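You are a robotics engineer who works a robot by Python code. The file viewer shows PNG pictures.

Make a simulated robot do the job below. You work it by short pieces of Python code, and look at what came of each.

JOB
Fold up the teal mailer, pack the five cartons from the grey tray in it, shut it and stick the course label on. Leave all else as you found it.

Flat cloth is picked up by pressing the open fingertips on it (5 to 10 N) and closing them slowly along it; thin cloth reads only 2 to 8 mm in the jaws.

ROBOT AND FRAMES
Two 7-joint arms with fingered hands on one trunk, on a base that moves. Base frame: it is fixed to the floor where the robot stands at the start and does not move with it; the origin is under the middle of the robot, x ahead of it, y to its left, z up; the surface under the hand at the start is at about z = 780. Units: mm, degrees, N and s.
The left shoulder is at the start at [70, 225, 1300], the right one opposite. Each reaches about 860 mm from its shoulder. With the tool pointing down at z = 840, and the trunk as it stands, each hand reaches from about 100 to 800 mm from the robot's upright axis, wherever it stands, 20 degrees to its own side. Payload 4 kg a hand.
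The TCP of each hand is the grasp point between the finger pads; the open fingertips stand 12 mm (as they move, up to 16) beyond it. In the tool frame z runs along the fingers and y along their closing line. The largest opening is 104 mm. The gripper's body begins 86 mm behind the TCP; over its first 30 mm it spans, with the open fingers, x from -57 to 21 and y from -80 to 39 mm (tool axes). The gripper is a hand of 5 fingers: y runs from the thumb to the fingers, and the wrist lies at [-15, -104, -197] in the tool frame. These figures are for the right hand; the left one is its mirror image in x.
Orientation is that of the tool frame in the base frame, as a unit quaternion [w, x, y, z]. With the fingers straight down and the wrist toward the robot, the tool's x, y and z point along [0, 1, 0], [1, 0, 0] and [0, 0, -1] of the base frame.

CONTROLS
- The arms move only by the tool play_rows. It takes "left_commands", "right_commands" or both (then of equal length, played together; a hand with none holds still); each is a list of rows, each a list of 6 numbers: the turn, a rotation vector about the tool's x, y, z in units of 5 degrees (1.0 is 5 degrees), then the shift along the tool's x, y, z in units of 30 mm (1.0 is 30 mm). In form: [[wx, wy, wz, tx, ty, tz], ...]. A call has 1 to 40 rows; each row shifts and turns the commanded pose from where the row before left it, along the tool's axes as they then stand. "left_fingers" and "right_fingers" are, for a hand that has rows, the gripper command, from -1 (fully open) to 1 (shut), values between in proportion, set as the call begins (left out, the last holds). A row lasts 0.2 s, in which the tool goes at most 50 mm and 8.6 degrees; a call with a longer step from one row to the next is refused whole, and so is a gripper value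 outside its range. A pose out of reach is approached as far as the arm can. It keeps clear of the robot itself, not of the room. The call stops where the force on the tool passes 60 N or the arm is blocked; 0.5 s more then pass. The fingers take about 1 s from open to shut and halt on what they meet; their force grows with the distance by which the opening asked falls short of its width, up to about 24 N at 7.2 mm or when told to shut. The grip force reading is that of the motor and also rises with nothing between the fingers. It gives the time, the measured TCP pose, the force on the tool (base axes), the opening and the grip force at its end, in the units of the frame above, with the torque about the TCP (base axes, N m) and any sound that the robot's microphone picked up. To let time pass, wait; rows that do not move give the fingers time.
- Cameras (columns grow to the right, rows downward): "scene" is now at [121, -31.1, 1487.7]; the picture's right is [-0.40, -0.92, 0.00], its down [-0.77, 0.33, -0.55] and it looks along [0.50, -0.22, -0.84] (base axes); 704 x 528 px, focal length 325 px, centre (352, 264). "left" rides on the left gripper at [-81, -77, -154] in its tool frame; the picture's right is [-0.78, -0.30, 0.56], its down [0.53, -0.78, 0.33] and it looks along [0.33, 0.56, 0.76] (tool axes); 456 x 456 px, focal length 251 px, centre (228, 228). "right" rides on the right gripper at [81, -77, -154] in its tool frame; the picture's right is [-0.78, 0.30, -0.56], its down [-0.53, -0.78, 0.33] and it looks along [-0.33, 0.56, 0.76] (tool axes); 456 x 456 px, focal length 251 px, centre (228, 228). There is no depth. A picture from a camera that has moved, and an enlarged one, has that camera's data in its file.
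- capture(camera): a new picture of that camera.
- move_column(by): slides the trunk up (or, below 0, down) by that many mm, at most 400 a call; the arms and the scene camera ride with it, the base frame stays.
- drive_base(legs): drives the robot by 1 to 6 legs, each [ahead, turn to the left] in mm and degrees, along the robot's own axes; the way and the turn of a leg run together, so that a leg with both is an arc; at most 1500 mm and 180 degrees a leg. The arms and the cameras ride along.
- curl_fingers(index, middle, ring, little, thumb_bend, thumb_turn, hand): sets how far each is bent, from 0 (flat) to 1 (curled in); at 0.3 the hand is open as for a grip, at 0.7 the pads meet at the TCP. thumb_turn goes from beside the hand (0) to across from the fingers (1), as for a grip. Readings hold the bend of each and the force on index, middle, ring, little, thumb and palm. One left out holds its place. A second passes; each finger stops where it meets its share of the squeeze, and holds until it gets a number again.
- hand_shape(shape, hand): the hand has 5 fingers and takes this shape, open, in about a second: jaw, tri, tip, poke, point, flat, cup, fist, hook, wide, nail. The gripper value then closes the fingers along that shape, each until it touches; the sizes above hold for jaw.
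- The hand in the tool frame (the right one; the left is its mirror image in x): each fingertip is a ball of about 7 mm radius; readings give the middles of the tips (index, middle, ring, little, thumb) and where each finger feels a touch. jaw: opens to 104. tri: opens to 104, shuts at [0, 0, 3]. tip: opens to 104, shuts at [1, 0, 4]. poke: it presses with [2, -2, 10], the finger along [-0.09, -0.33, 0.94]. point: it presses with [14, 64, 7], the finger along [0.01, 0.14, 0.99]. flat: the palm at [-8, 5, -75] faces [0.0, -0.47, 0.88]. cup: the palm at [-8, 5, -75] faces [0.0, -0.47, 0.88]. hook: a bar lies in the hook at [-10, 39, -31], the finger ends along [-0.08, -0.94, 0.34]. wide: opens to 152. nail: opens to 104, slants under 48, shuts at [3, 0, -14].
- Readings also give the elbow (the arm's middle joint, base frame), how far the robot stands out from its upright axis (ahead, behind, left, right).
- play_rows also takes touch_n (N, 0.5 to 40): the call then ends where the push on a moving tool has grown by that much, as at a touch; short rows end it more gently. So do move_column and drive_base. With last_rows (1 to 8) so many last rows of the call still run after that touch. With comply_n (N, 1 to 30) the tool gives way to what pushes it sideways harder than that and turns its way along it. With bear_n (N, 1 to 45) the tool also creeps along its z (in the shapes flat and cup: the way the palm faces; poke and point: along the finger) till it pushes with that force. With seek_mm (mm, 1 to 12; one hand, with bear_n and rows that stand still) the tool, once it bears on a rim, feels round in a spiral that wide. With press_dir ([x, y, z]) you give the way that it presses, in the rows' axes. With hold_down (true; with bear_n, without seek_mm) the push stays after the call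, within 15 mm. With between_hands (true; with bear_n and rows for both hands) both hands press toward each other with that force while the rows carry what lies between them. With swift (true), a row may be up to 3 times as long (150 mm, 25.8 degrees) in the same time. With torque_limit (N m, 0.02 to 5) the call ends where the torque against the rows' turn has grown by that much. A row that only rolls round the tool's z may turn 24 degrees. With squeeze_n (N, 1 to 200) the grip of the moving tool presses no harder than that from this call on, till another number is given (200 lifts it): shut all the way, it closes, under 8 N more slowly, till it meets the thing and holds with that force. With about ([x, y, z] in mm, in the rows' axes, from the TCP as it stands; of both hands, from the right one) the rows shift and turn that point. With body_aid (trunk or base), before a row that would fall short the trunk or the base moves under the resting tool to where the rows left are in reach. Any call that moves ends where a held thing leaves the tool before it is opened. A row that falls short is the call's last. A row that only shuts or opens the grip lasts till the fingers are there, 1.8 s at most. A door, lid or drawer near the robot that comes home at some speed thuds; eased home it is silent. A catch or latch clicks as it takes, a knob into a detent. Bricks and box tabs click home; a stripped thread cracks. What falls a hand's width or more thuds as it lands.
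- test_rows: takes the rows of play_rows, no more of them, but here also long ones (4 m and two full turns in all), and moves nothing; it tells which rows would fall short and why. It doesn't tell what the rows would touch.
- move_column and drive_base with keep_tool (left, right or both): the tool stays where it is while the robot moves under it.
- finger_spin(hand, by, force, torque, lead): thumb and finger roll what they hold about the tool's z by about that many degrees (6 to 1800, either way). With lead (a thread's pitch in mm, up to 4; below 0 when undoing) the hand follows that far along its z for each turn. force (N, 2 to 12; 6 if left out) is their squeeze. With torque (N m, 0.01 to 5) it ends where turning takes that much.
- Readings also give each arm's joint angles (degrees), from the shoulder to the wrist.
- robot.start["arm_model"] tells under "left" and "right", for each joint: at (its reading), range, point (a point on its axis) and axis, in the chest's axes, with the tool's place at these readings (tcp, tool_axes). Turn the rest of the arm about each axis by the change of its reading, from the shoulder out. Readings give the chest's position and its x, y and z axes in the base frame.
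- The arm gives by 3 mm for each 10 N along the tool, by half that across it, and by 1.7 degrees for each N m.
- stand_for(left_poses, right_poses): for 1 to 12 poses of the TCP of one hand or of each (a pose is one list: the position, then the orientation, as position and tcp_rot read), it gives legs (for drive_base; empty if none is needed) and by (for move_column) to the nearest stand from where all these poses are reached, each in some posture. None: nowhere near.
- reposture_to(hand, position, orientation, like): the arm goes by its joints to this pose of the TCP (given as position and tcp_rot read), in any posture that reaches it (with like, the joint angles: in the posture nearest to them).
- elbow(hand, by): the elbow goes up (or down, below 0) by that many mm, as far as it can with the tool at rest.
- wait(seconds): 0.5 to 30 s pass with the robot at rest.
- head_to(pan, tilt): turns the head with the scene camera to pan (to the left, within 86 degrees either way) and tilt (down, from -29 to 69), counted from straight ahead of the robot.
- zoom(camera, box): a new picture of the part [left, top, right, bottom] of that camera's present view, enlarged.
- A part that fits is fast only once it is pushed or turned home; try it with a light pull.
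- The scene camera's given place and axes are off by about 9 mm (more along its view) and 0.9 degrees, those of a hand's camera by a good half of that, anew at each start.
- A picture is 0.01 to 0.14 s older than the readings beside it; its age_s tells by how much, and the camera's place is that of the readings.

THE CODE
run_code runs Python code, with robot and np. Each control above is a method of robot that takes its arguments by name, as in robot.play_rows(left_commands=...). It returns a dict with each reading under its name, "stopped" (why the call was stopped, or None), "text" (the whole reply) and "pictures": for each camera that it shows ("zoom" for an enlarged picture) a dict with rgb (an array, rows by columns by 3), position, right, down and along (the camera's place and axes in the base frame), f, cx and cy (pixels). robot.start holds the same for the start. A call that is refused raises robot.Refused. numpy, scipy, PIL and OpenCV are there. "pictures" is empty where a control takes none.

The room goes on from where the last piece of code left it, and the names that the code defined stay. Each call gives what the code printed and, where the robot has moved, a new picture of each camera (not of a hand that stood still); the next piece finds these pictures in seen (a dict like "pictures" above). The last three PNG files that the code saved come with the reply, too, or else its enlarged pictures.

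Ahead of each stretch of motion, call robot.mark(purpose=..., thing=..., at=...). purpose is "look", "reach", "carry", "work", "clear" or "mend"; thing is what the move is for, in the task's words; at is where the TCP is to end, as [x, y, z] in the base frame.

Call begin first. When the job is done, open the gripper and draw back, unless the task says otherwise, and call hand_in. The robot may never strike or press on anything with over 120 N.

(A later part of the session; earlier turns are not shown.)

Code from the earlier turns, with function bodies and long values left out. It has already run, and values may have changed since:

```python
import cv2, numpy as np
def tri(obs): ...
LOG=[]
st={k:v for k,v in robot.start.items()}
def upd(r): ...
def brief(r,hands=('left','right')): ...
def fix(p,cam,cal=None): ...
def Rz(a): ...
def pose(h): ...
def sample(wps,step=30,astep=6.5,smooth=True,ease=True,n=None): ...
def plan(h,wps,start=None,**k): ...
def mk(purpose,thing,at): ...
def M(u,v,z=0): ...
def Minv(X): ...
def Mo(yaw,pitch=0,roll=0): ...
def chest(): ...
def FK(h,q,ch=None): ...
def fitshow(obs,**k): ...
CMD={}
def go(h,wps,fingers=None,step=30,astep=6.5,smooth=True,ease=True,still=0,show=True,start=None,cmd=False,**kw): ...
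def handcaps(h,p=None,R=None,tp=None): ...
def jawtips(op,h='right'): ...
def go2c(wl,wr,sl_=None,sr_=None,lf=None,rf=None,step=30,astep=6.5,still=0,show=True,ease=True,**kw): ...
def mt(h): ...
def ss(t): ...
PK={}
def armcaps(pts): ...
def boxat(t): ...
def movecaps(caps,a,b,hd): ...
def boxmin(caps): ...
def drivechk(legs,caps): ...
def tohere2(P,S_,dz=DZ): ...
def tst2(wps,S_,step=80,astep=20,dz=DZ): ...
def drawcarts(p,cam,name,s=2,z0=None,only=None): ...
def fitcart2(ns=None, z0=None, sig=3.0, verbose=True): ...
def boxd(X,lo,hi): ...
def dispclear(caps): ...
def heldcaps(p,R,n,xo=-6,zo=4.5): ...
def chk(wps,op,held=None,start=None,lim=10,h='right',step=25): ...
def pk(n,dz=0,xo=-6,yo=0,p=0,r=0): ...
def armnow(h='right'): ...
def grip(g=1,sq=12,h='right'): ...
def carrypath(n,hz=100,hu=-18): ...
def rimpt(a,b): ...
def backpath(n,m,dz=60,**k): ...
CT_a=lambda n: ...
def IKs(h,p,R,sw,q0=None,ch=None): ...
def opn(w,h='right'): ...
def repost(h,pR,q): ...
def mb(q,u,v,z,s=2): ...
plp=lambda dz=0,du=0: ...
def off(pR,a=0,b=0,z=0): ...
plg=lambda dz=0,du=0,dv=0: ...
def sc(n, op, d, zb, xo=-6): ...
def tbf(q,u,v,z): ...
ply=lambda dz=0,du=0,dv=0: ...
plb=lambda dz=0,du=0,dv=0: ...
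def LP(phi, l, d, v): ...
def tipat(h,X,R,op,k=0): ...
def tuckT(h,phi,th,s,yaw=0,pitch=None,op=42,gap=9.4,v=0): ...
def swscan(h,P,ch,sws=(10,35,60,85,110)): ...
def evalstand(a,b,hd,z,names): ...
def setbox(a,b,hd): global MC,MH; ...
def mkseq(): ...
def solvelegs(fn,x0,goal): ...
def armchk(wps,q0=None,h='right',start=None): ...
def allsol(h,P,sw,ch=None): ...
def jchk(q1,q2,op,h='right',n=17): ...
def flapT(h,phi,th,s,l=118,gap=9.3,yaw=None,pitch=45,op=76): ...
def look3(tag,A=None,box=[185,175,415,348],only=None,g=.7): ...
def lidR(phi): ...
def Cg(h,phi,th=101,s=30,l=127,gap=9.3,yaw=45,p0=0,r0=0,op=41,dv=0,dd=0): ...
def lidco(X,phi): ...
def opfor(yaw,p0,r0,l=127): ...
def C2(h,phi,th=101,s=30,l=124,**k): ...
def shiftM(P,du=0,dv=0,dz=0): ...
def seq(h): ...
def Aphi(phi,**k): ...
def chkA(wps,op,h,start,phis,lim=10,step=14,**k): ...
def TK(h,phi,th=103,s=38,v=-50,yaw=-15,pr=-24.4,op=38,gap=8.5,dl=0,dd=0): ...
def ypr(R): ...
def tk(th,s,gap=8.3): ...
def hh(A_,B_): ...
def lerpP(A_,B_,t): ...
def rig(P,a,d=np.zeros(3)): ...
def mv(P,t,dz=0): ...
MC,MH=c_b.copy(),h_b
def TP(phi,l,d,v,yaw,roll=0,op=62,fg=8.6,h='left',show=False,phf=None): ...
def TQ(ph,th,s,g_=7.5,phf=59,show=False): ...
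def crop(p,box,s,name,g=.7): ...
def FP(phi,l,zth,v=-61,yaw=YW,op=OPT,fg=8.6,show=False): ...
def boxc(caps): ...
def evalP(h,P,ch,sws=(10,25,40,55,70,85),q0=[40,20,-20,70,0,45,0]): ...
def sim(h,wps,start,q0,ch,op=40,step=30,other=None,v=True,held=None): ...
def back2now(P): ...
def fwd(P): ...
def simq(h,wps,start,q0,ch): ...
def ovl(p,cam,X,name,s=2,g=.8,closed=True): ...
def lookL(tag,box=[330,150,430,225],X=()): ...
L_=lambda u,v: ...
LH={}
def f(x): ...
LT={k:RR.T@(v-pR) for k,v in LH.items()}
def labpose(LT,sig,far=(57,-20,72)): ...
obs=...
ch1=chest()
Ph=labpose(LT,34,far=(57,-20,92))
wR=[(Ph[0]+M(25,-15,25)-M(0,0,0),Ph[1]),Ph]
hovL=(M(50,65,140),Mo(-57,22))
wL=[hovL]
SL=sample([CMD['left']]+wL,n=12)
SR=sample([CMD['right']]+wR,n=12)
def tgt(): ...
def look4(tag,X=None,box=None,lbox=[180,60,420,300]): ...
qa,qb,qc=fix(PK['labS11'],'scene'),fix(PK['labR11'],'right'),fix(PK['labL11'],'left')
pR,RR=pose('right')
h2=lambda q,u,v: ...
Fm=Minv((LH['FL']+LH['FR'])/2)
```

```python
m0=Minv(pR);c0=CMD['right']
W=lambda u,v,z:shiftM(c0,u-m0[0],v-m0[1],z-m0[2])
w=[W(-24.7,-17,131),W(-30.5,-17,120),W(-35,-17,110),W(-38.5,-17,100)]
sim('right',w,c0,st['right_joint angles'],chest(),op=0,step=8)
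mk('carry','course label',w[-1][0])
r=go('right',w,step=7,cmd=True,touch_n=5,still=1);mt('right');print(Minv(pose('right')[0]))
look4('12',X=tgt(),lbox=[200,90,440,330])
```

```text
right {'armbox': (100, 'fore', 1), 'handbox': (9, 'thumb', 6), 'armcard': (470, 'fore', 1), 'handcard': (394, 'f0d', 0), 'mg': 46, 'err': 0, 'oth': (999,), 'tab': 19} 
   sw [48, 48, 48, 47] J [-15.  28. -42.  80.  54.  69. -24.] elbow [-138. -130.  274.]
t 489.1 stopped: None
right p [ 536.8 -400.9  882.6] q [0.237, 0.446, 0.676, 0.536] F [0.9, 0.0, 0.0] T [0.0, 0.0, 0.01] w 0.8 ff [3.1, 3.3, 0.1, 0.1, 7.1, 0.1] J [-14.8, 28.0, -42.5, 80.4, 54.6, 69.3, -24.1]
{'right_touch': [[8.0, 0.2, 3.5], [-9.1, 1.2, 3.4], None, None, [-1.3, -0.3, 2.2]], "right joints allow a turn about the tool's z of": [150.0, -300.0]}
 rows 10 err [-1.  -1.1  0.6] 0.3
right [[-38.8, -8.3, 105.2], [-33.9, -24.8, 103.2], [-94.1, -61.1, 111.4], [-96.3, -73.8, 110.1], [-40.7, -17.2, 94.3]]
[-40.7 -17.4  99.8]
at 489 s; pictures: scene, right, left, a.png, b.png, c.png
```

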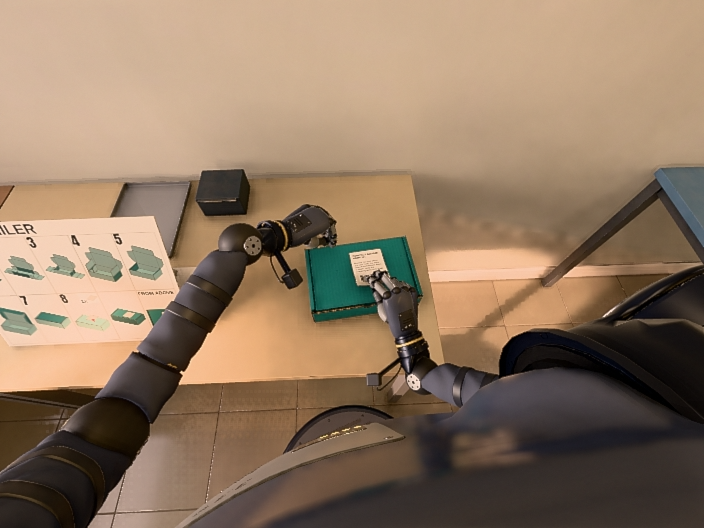

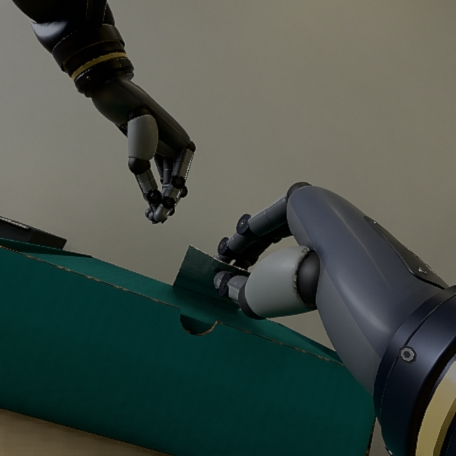

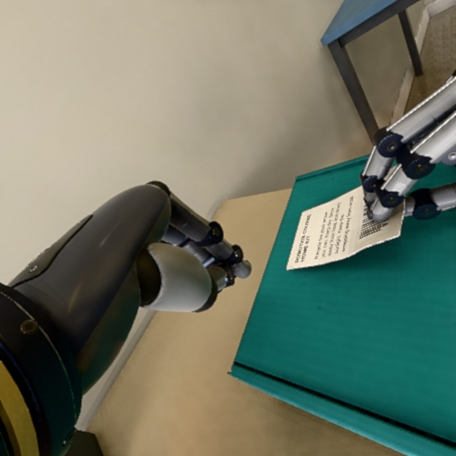

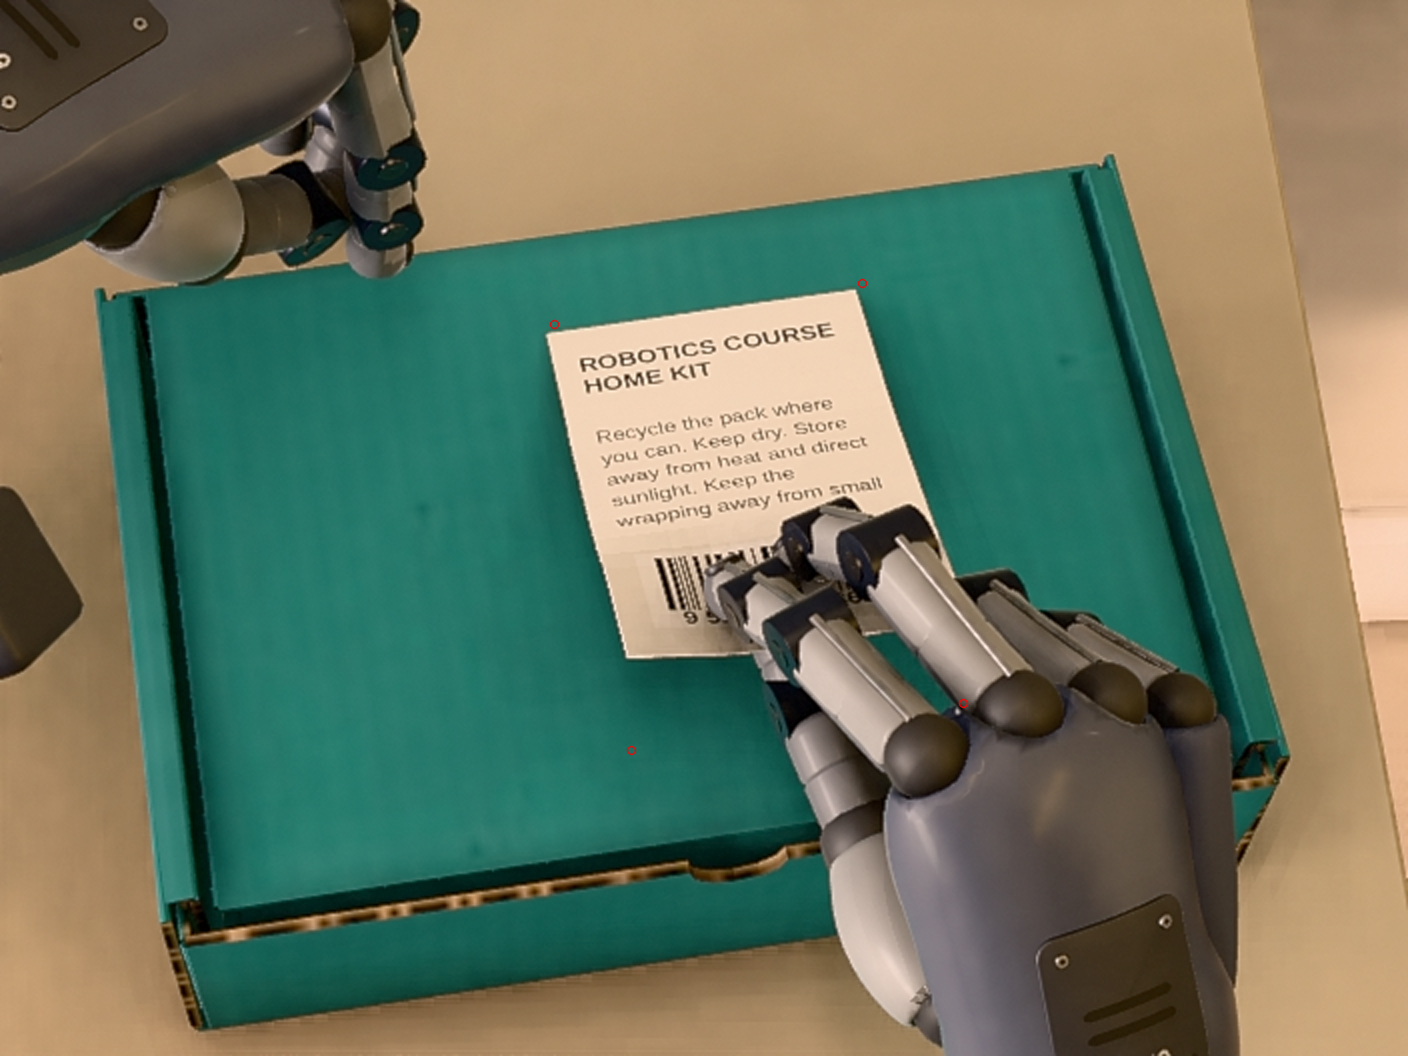

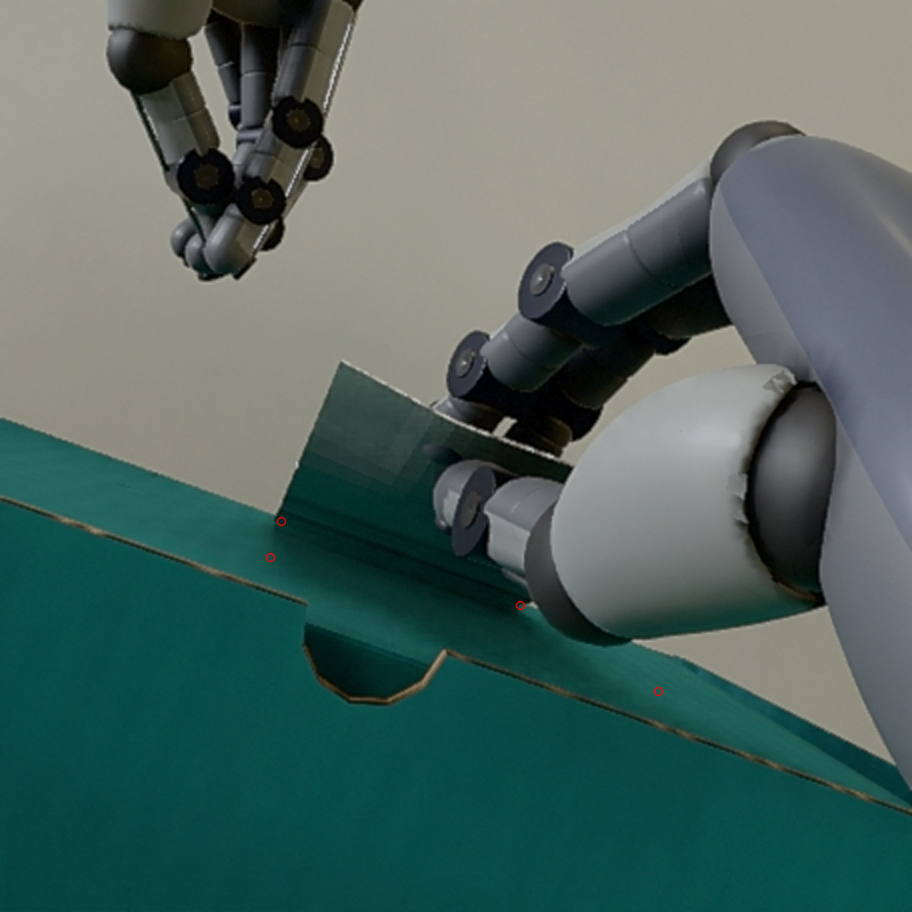

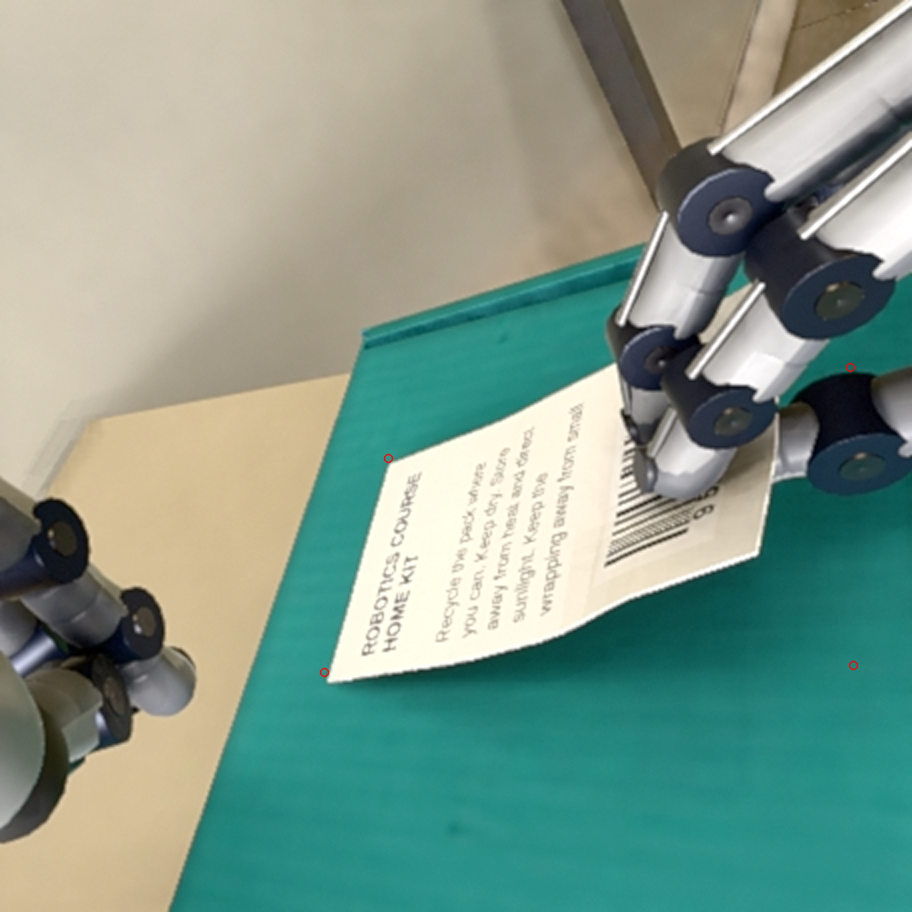

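```python
tpL=np.array(st['left_fingertips']);print(tpL,st['left_gripper_width'])
RL=Mo(-57,14)
print('tip heights',[(Rz(-MH)@RL@t).round(1).tolist() for t in tpL])
def LPz(u,v,z,R=None):
    R=RL if R is None else R
    return (M(u,v,z)-R@tpL[4],R)
w=[LPz(45,0,103),LPz(43,-17,88)]
RC=handcaps('right')+armcaps(FK('right',np.array(st['right_joint angles']))[2])
sim('left',w+[LPz(43,-18,76)],CMD['left'],st['left_joint angles'],chest(),op=1,other=RC,step=10)
```

```text
[[ -8.9  -1.9   2.5]
 [ 11.7   3.7   3. ]
 [ 27.7   4.9  -0.2]
 [ 42.6  36.1 -11.9]
 [  0.5   3.4  -0.7]] 0.1
tip heights [[-8.1, -3.8, -2.9], [12.2, 2.8, -2.0], [25.8, 11.1, 1.4], [53.2, -3.8, 20.3], [2.1, -2.4, 1.5]]
left {'armbox': (120, 'fore', 10), 'handbox': (-8, 'thumb', 10), 'armcard': (158, 'fore', 0), 'handcard': (167, 'wrist', 0), 'mg': 14, 'err': 0, 'oth': (45, 'thenar', 'f0d', 10), 'tab': 999} 
   sw [30, 29, 28, 27, 26, 25] J [ 31.  -9. -56.  58.  46. -37. -33.] elbow [-85. 445. 295.]
at 489 s; pictures: none, as the robot has not moved
```

```python
mid=(tpL[0]+tpL[1])/2
def LPz(u,v,z,R=None):
    R=RL if R is None else R
    return (M(u,v,z)-R@mid,R)
w=[LPz(41,2,104),LPz(38,-18,87)]
mk('reach','course label',w[-1][0])
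r=go('left',w,step=22,cmd=True,show=False)
mk('work','course label',LPz(38,-19,77)[0])
r=go('left',[LPz(38,-19,72)],step=3,cmd=True,touch_n=5,ease=False);mt('left');print(st['right_finger forces'],st['right_wrist_force'])
look4('13',X=tgt(),lbox=[180,130,440,390])
```

```text
t 492.3 stopped: stopped in row 6 (left hand): the force on the tool changed by as much as was asked; the commanded pose now lies on the row's line, as far along as the tool got
left p [ 613.1 -385.8  863.9] q [0.112, 0.909, 0.398, 0.053] F [0.5, 0.1, 2.0] T [0.03, -0.02, 0.01] w 0.1 ff [0.0, 0.0, 0.0, 0.0, 0.1, 0.0] J [39.8, -4.1, -73.2, 60.7, 49.9, -30.1, -16.5]
{'right_touch': [[9.3, 0.2, 2.9], [-10.1, 0.0, 2.2], None, None, [-1.6, 0.2, 3.5]], "left joints allow a turn about the tool's z of": [40.0, -20.0], 'stopped in row 6 (left hand)': "the force on the tool changed by as much as was asked; the commanded pose now lies on the row's line, as far along as the tool got"}
 rows 6 err [ 1.6 -2.3  6.6] 0.6
left [[28.9, -25.0, 78.1], [49.2, -16.5, 78.2], [62.7, -9.8, 82.7], [89.3, -25.0, 100.9], [38.7, -24.7, 83.2]]
[3.1, 3.5, 0.0, 0.0, 6.6, 0.1] [0.9, 1.2, -1.2]
at 492 s; pictures: scene, left, a.png, b.png, c.png
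```

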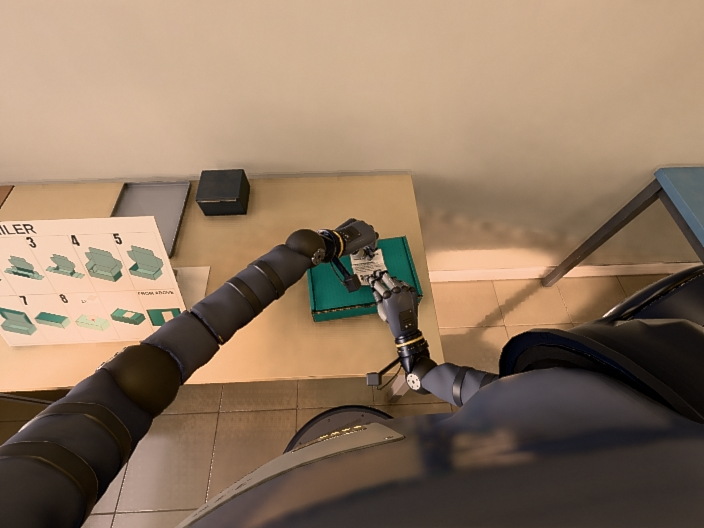

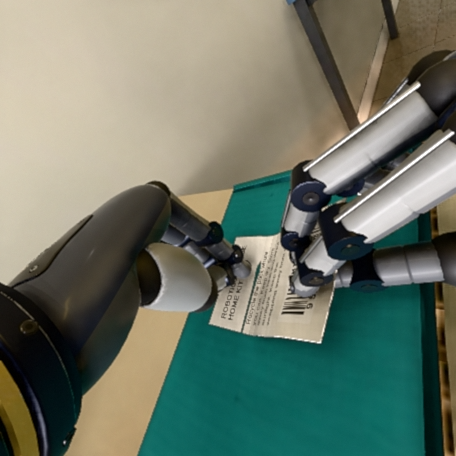

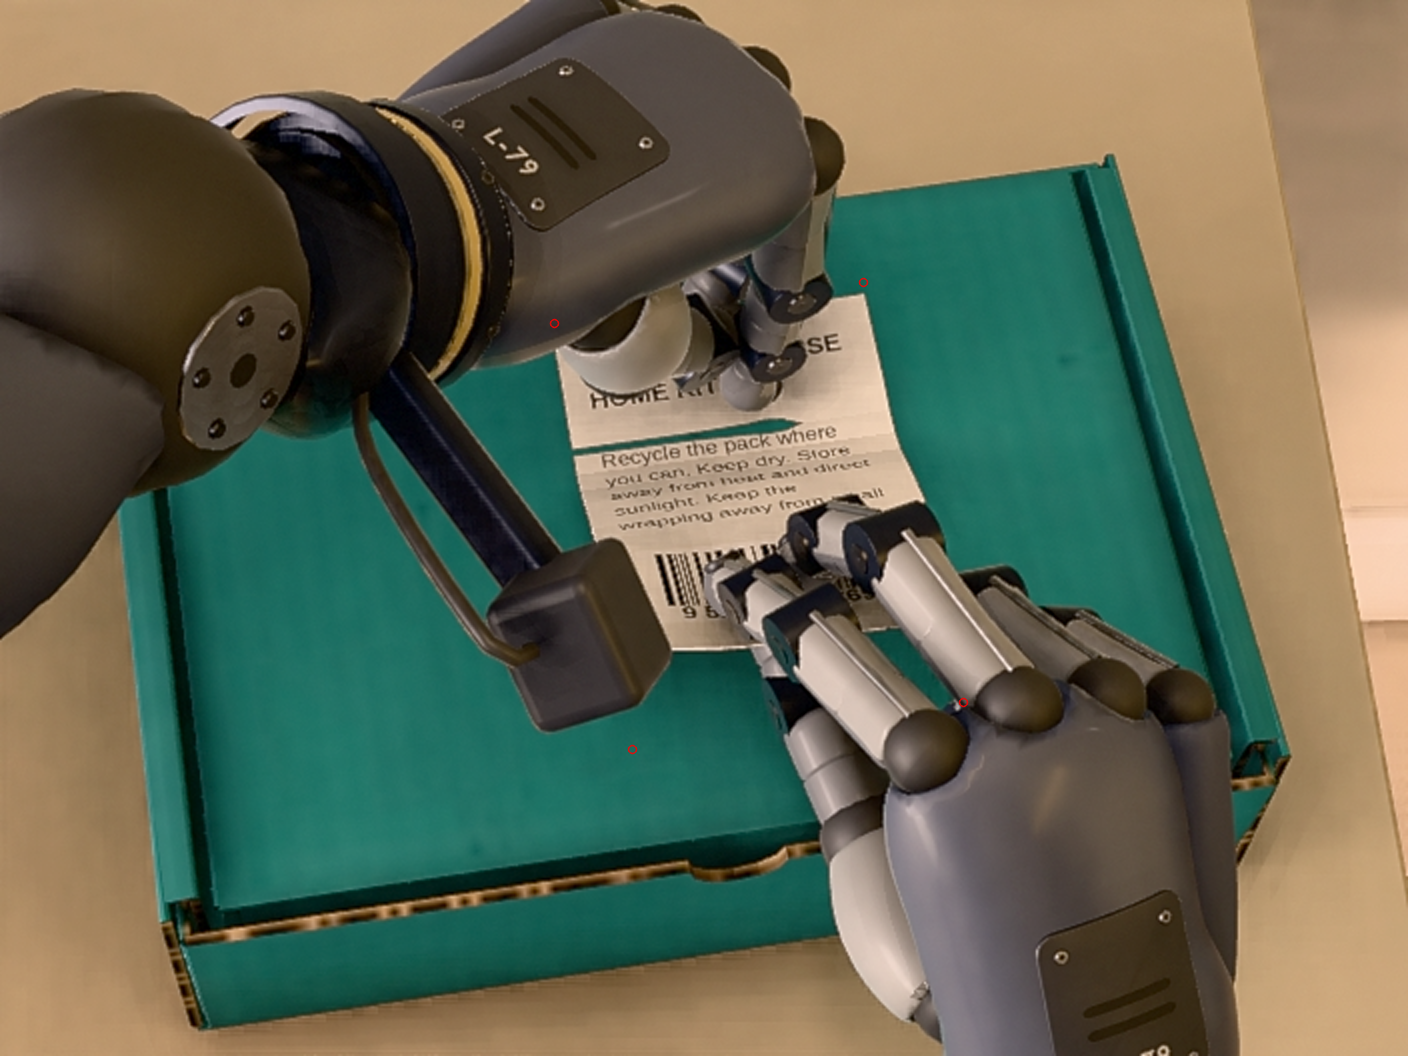

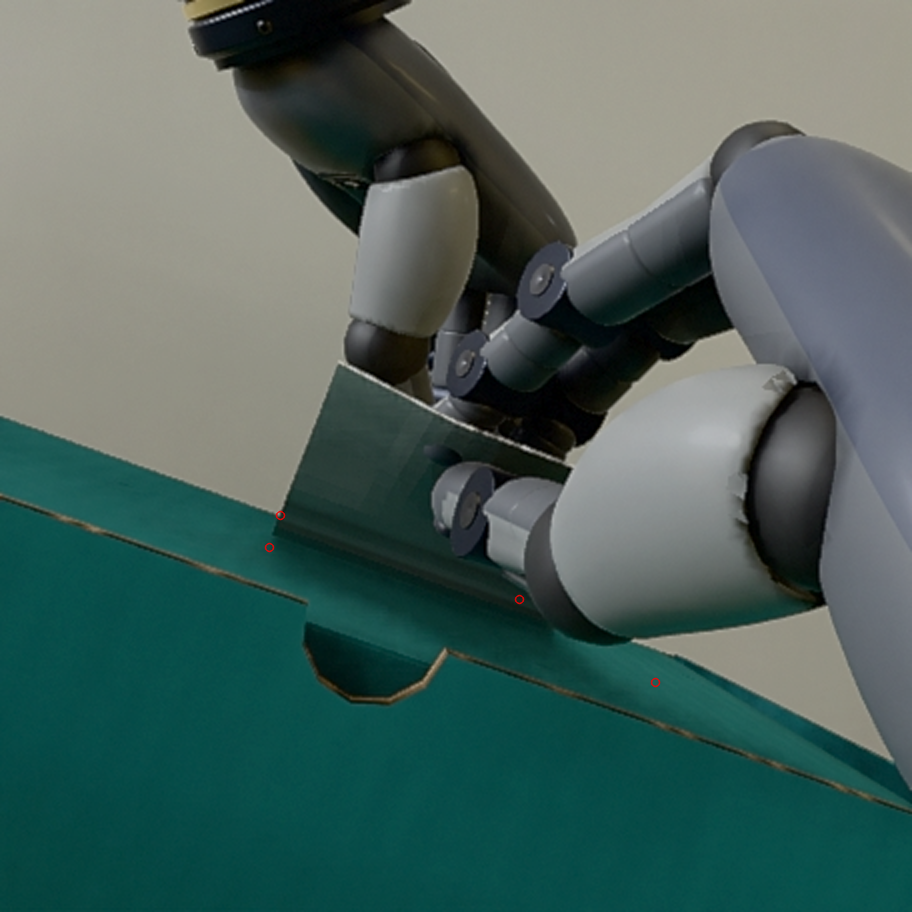

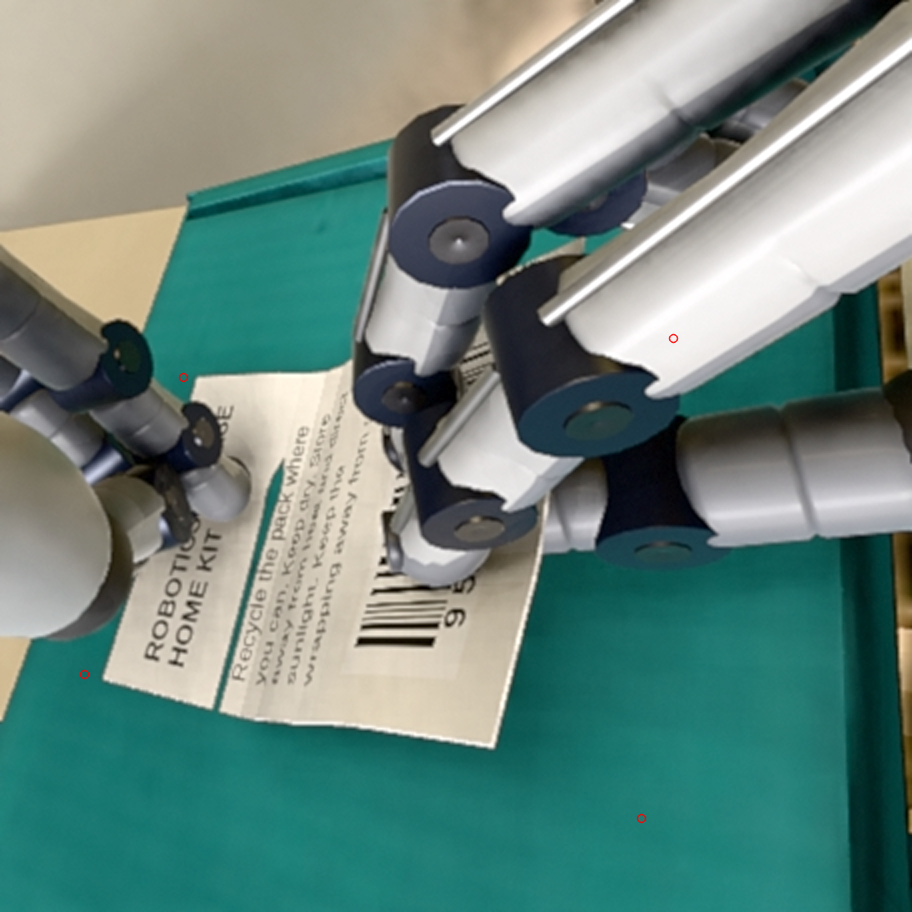

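```python
qa,qb,qc=fix(PK['labS13'],'scene'),fix(PK['labR13'],'right'),fix(PK['labL13'],'left')
print('FR',mb(qa,864,295,71),mb(qc,198,376,71),'FL',mb(qc,103,678,71),'line ends',mb(qa,572,450,71),mb(qa,800,424,71),mb(qc,217,710,71),mb(qc,283,458,71))
print('box corner',mb(qa,1110,155,71),mb(qc,188,197,71))
z=robot.zoom(camera='left',box=[205,230,325,350])['pictures']['zoom'];crop(z,[0,0,999,999],2,'a.png',g=1)
```

```text
FR [53.4, -57.6] [51.7, -58.1] FL [50.8, 17.8] line ends [21.5, 19.2] [20.2, -35.4] [18.0, 18.2] [18.2, -35.2]
box corner [84.5, -126.5] [80.7, -123.7]
at 492 s; pictures: a.png
```

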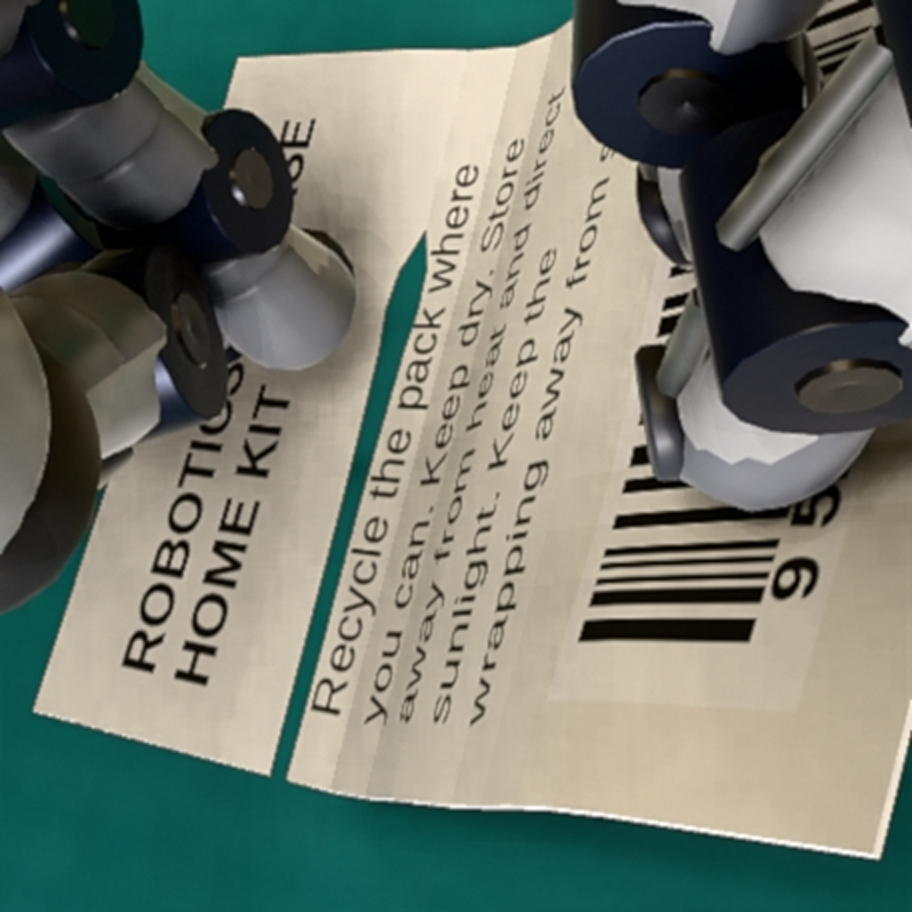

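```python
c0=CMD['right']
w=[shiftM(c0,-4,-1,4),shiftM(c0,-22,-6,6),shiftM(c0,-48,-18,12)]
sim('right',w,c0,st['right_joint angles'],chest(),op=22,step=8)
mk('work','course label',pose('left')[0])
dn=(CMD['left'][1].T@np.array([0,0,-1.])).tolist()
r=upd(robot.play_rows(left_commands=[[0.]*6]*3,bear_n=6,press_dir=dn,hold_down=True));LOG.append(r);brief(r,('left',));mt('left');CMD['left']=pose('left')
mk('clear','course label',w[-1][0])
r=go('right',[shiftM(c0,0,0,2)],fingers=1-22/52,cmd=True,still=1,ease=False,show=True)
r=go('right',w[1:],step=10,cmd=True,touch_n=4);mt('right');print(st['left_wrist_force'],st['left_finger forces'])
look4('14',X=tgt(),lbox=[180,130,440,390])
```

```text
right {'armbox': (119, 'fore', 0), 'handbox': (3, 'thumb', 0), 'armcard': (474, 'fore', 0), 'handcard': (398, 'f0d', 0), 'mg': 42, 'err': 0, 'oth': (999,), 'tab': 999} 
   sw [48, 49, 50, 54] J [-22.  31. -43.  86.  54.  73. -26.] elbow [-160. -159.  293.]
t 493.1 stopped: None
left p [ 612.7 -385.7  863.7] q [0.113, 0.909, 0.397, 0.052] F [0.2, 1.0, 5.0] T [0.05, -0.06, 0.01] w 0.1 ff [0.0, 11.1, 0.0, 0.0, 0.1, 0.1] J [39.6, -4.0, -73.1, 60.8, 49.8, -29.8, -16.6]
{'left_mean force': [1.32, -0.11, 4.28], 'left_still pressing with': 6, 'left_touch': [None, [8.3, 2.2, 6.0], None, None, None], 'right_mean force': [0.32, 0.67, -0.66], 'right_touch': [[8.6, -0.1, 3.0], [-10.3, -0.3, 1.8], None, None, [-0.7, 0.2, 2.4]], "left joints allow a turn about the tool's z of": [40.0, -20.0]}
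left [[28.5, -24.8, 78.0], [48.8, -16.4, 78.0], [62.3, -9.6, 82.4], [89.0, -24.9, 100.6], [38.3, -24.5, 83.0]]
t 494.0 stopped: None
right p [ 537.7 -400.   883.8] q [0.238, 0.448, 0.676, 0.535] F [-0.6, -0.9, 0.2] T [0.0, -0.01, -0.01] w 12.0 ff [0.0, 0.0, 0.1, 0.1, 1.3, 0.1] J [-14.9, 28.2, -42.3, 80.9, 54.8, 69.0, -24.3]
{'left_still pressing with': 6, 'left_touch': [None, [8.0, 2.2, 5.9], None, None, None], 'right_touch': [None, None, None, None, [-0.9, -6.3, 3.0]], "right joints allow a turn about the tool's z of": [150.0, -300.0]}
 rows 2 err [-0.1 -0.2 -0.2] 0.3
t 495.0 stopped: stopped in row 2 (right hand): the force on the tool changed by as much as was asked; the commanded pose now lies on the row's line, as far along as the tool got
right p [ 536.3 -401.7  883.8] q [0.238, 0.447, 0.676, 0.535] F [0.5, -1.6, 1.1] T [0.0, 0.01, 0.01] w 23.8 ff [0.0, 0.1, 0.0, 0.1, 0.6, 0.0] J [-15.3, 28.3, -42.2, 81.4, 54.7, 69.0, -24.4]
{'left_still pressing with': 6, 'left_touch': [None, [8.5, 1.4, 5.6], None, None, None], 'right_touch': [None, None, None, None, [-0.2, -13.1, 4.5]], "right joints allow a turn about the tool's z of": [150.0, -300.0], 'stopped in row 2 (right hand)': "the force on the tool changed by as much as was asked; the commanded pose now lies on the row's line, as far along as the tool got"}
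 rows 7 err [ 40.7  27.2 -10.2] 0.2
right [[-34.0, -8.5, 118.3], [-28.7, -26.3, 115.0], [-86.9, -58.5, 108.6], [-90.7, -71.0, 107.3], [-45.1, -16.2, 81.2]]
[-0.1, -0.6, 5.7] [0.1, 12.3, 0.0, 0.1, 0.1, 0.0]
at 495 s; pictures: scene, right, a.png, b.png, c.png
```

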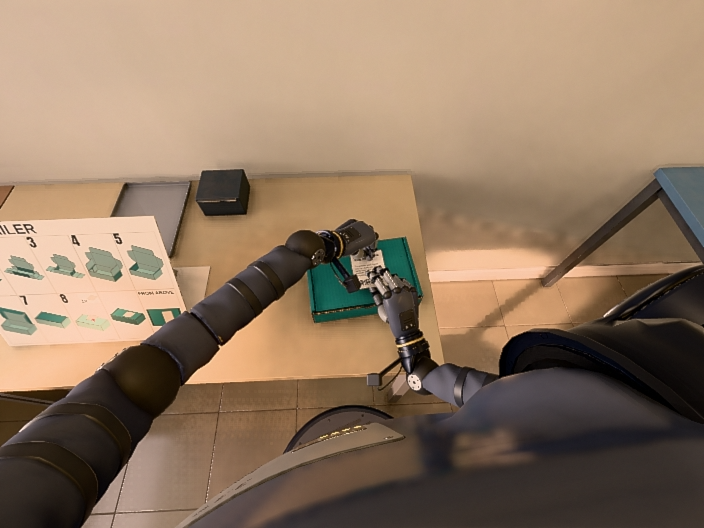

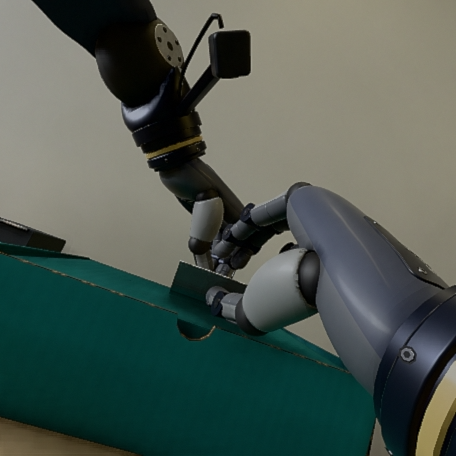

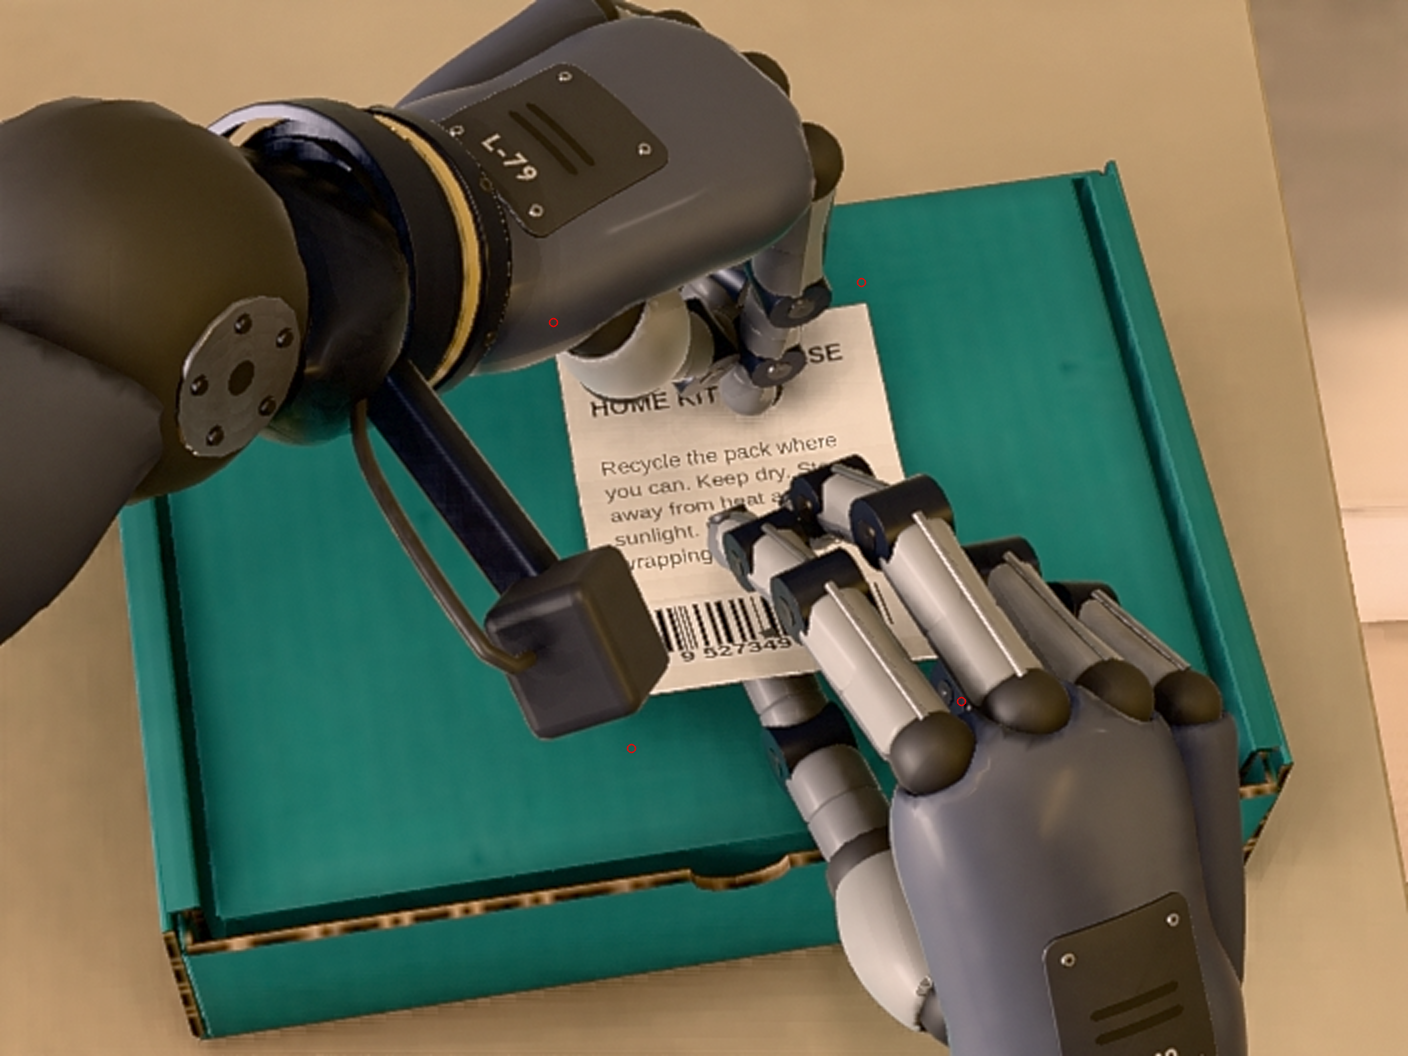

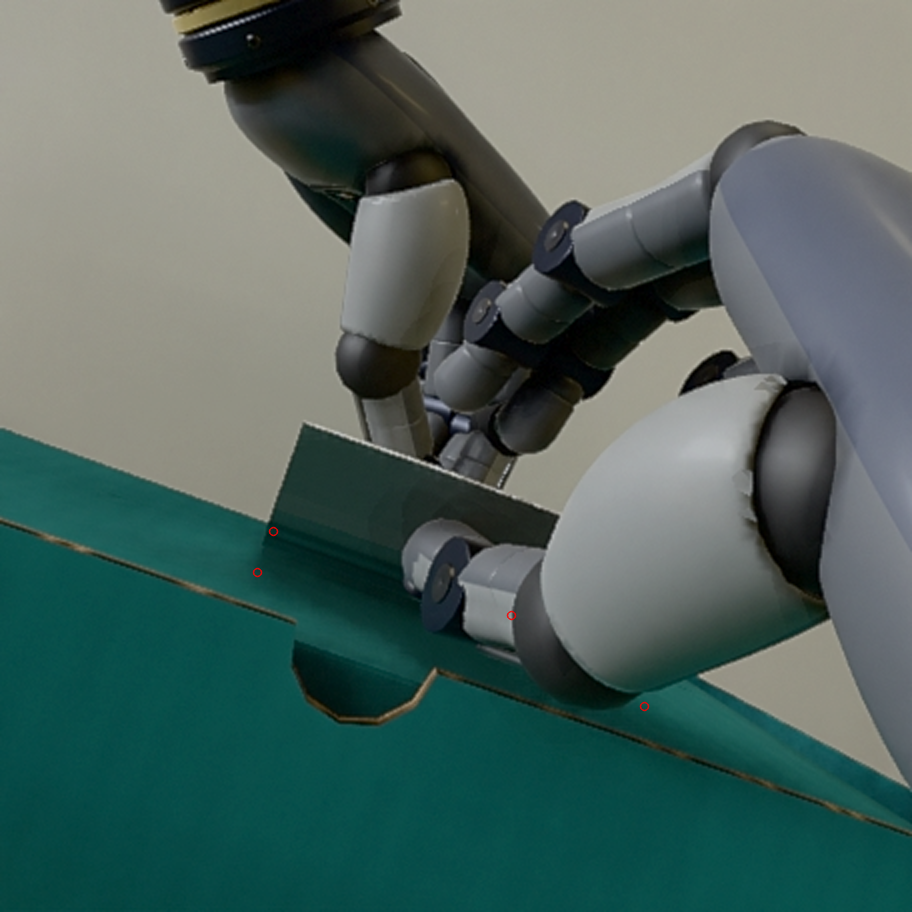

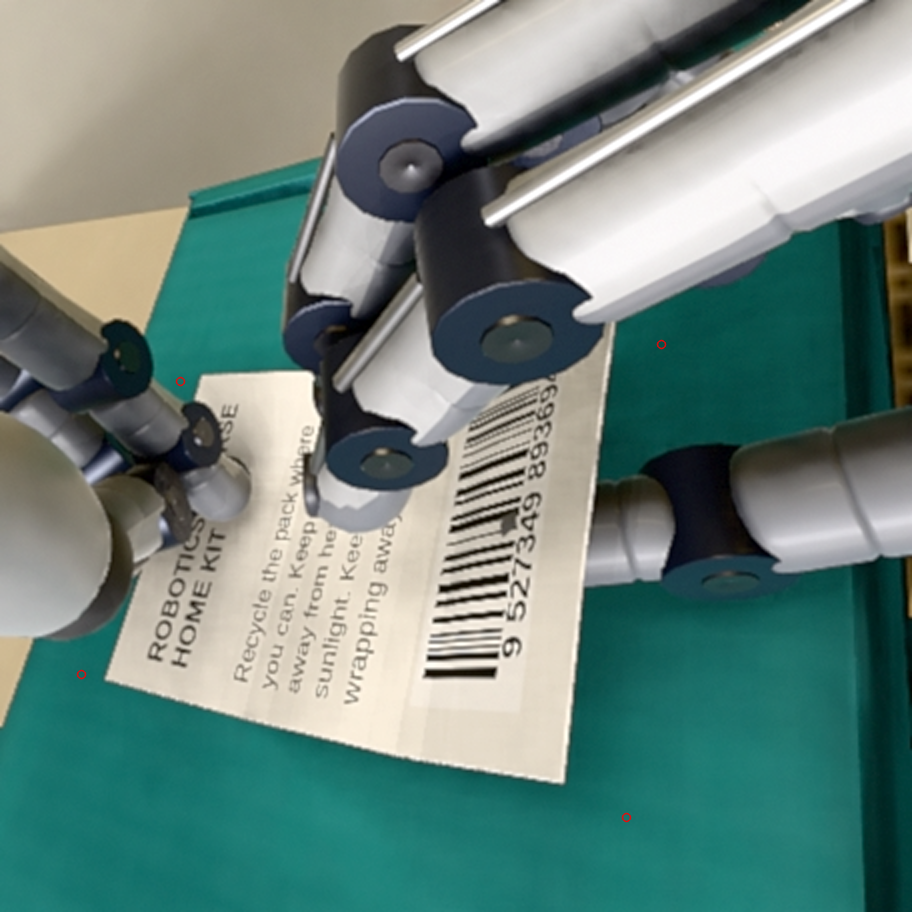

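```python
c0=CMD['right']
w=[shiftM(c0,-2,0,4),shiftM(c0,-14,-3,5),shiftM(c0,-30,-8,7)]
r=go('right',w,step=4,cmd=True,touch_n=6);mt('right');print(st['left_wrist_force'],st['left_finger forces'])
look4('15',X=tgt(),lbox=[180,130,440,390])
```

```text
t 497.7 stopped: None
right p [ 510.3 -417.3  890.8] q [0.237, 0.448, 0.676, 0.534] F [0.3, -0.1, 1.3] T [-0.02, -0.01, -0.02] w 21.9 ff [0.0, 0.0, 0.0, 0.1, 0.1, 0.0] J [-19.7, 29.7, -42.0, 84.7, 53.7, 71.0, -25.3]
{'left_still pressing with': 6, 'left_touch': [None, [8.5, 1.1, 5.4], None, None, None], "right joints allow a turn about the tool's z of": [150.0, -300.0]}
 rows 10 err [ 1.2 -0.6  0. ] 0.2
right [[-63.0, -17.4, 125.3], [-57.7, -35.2, 122.0], [-115.9, -67.3, 115.7], [-119.6, -79.5, 113.3], [-74.6, -25.1, 89.5]]
[-1.0, -1.0, 5.5] [0.0, 12.5, 0.0, 0.1, 0.0, 0.0]
at 498 s; pictures: scene, right, a.png, b.png, c.png
```

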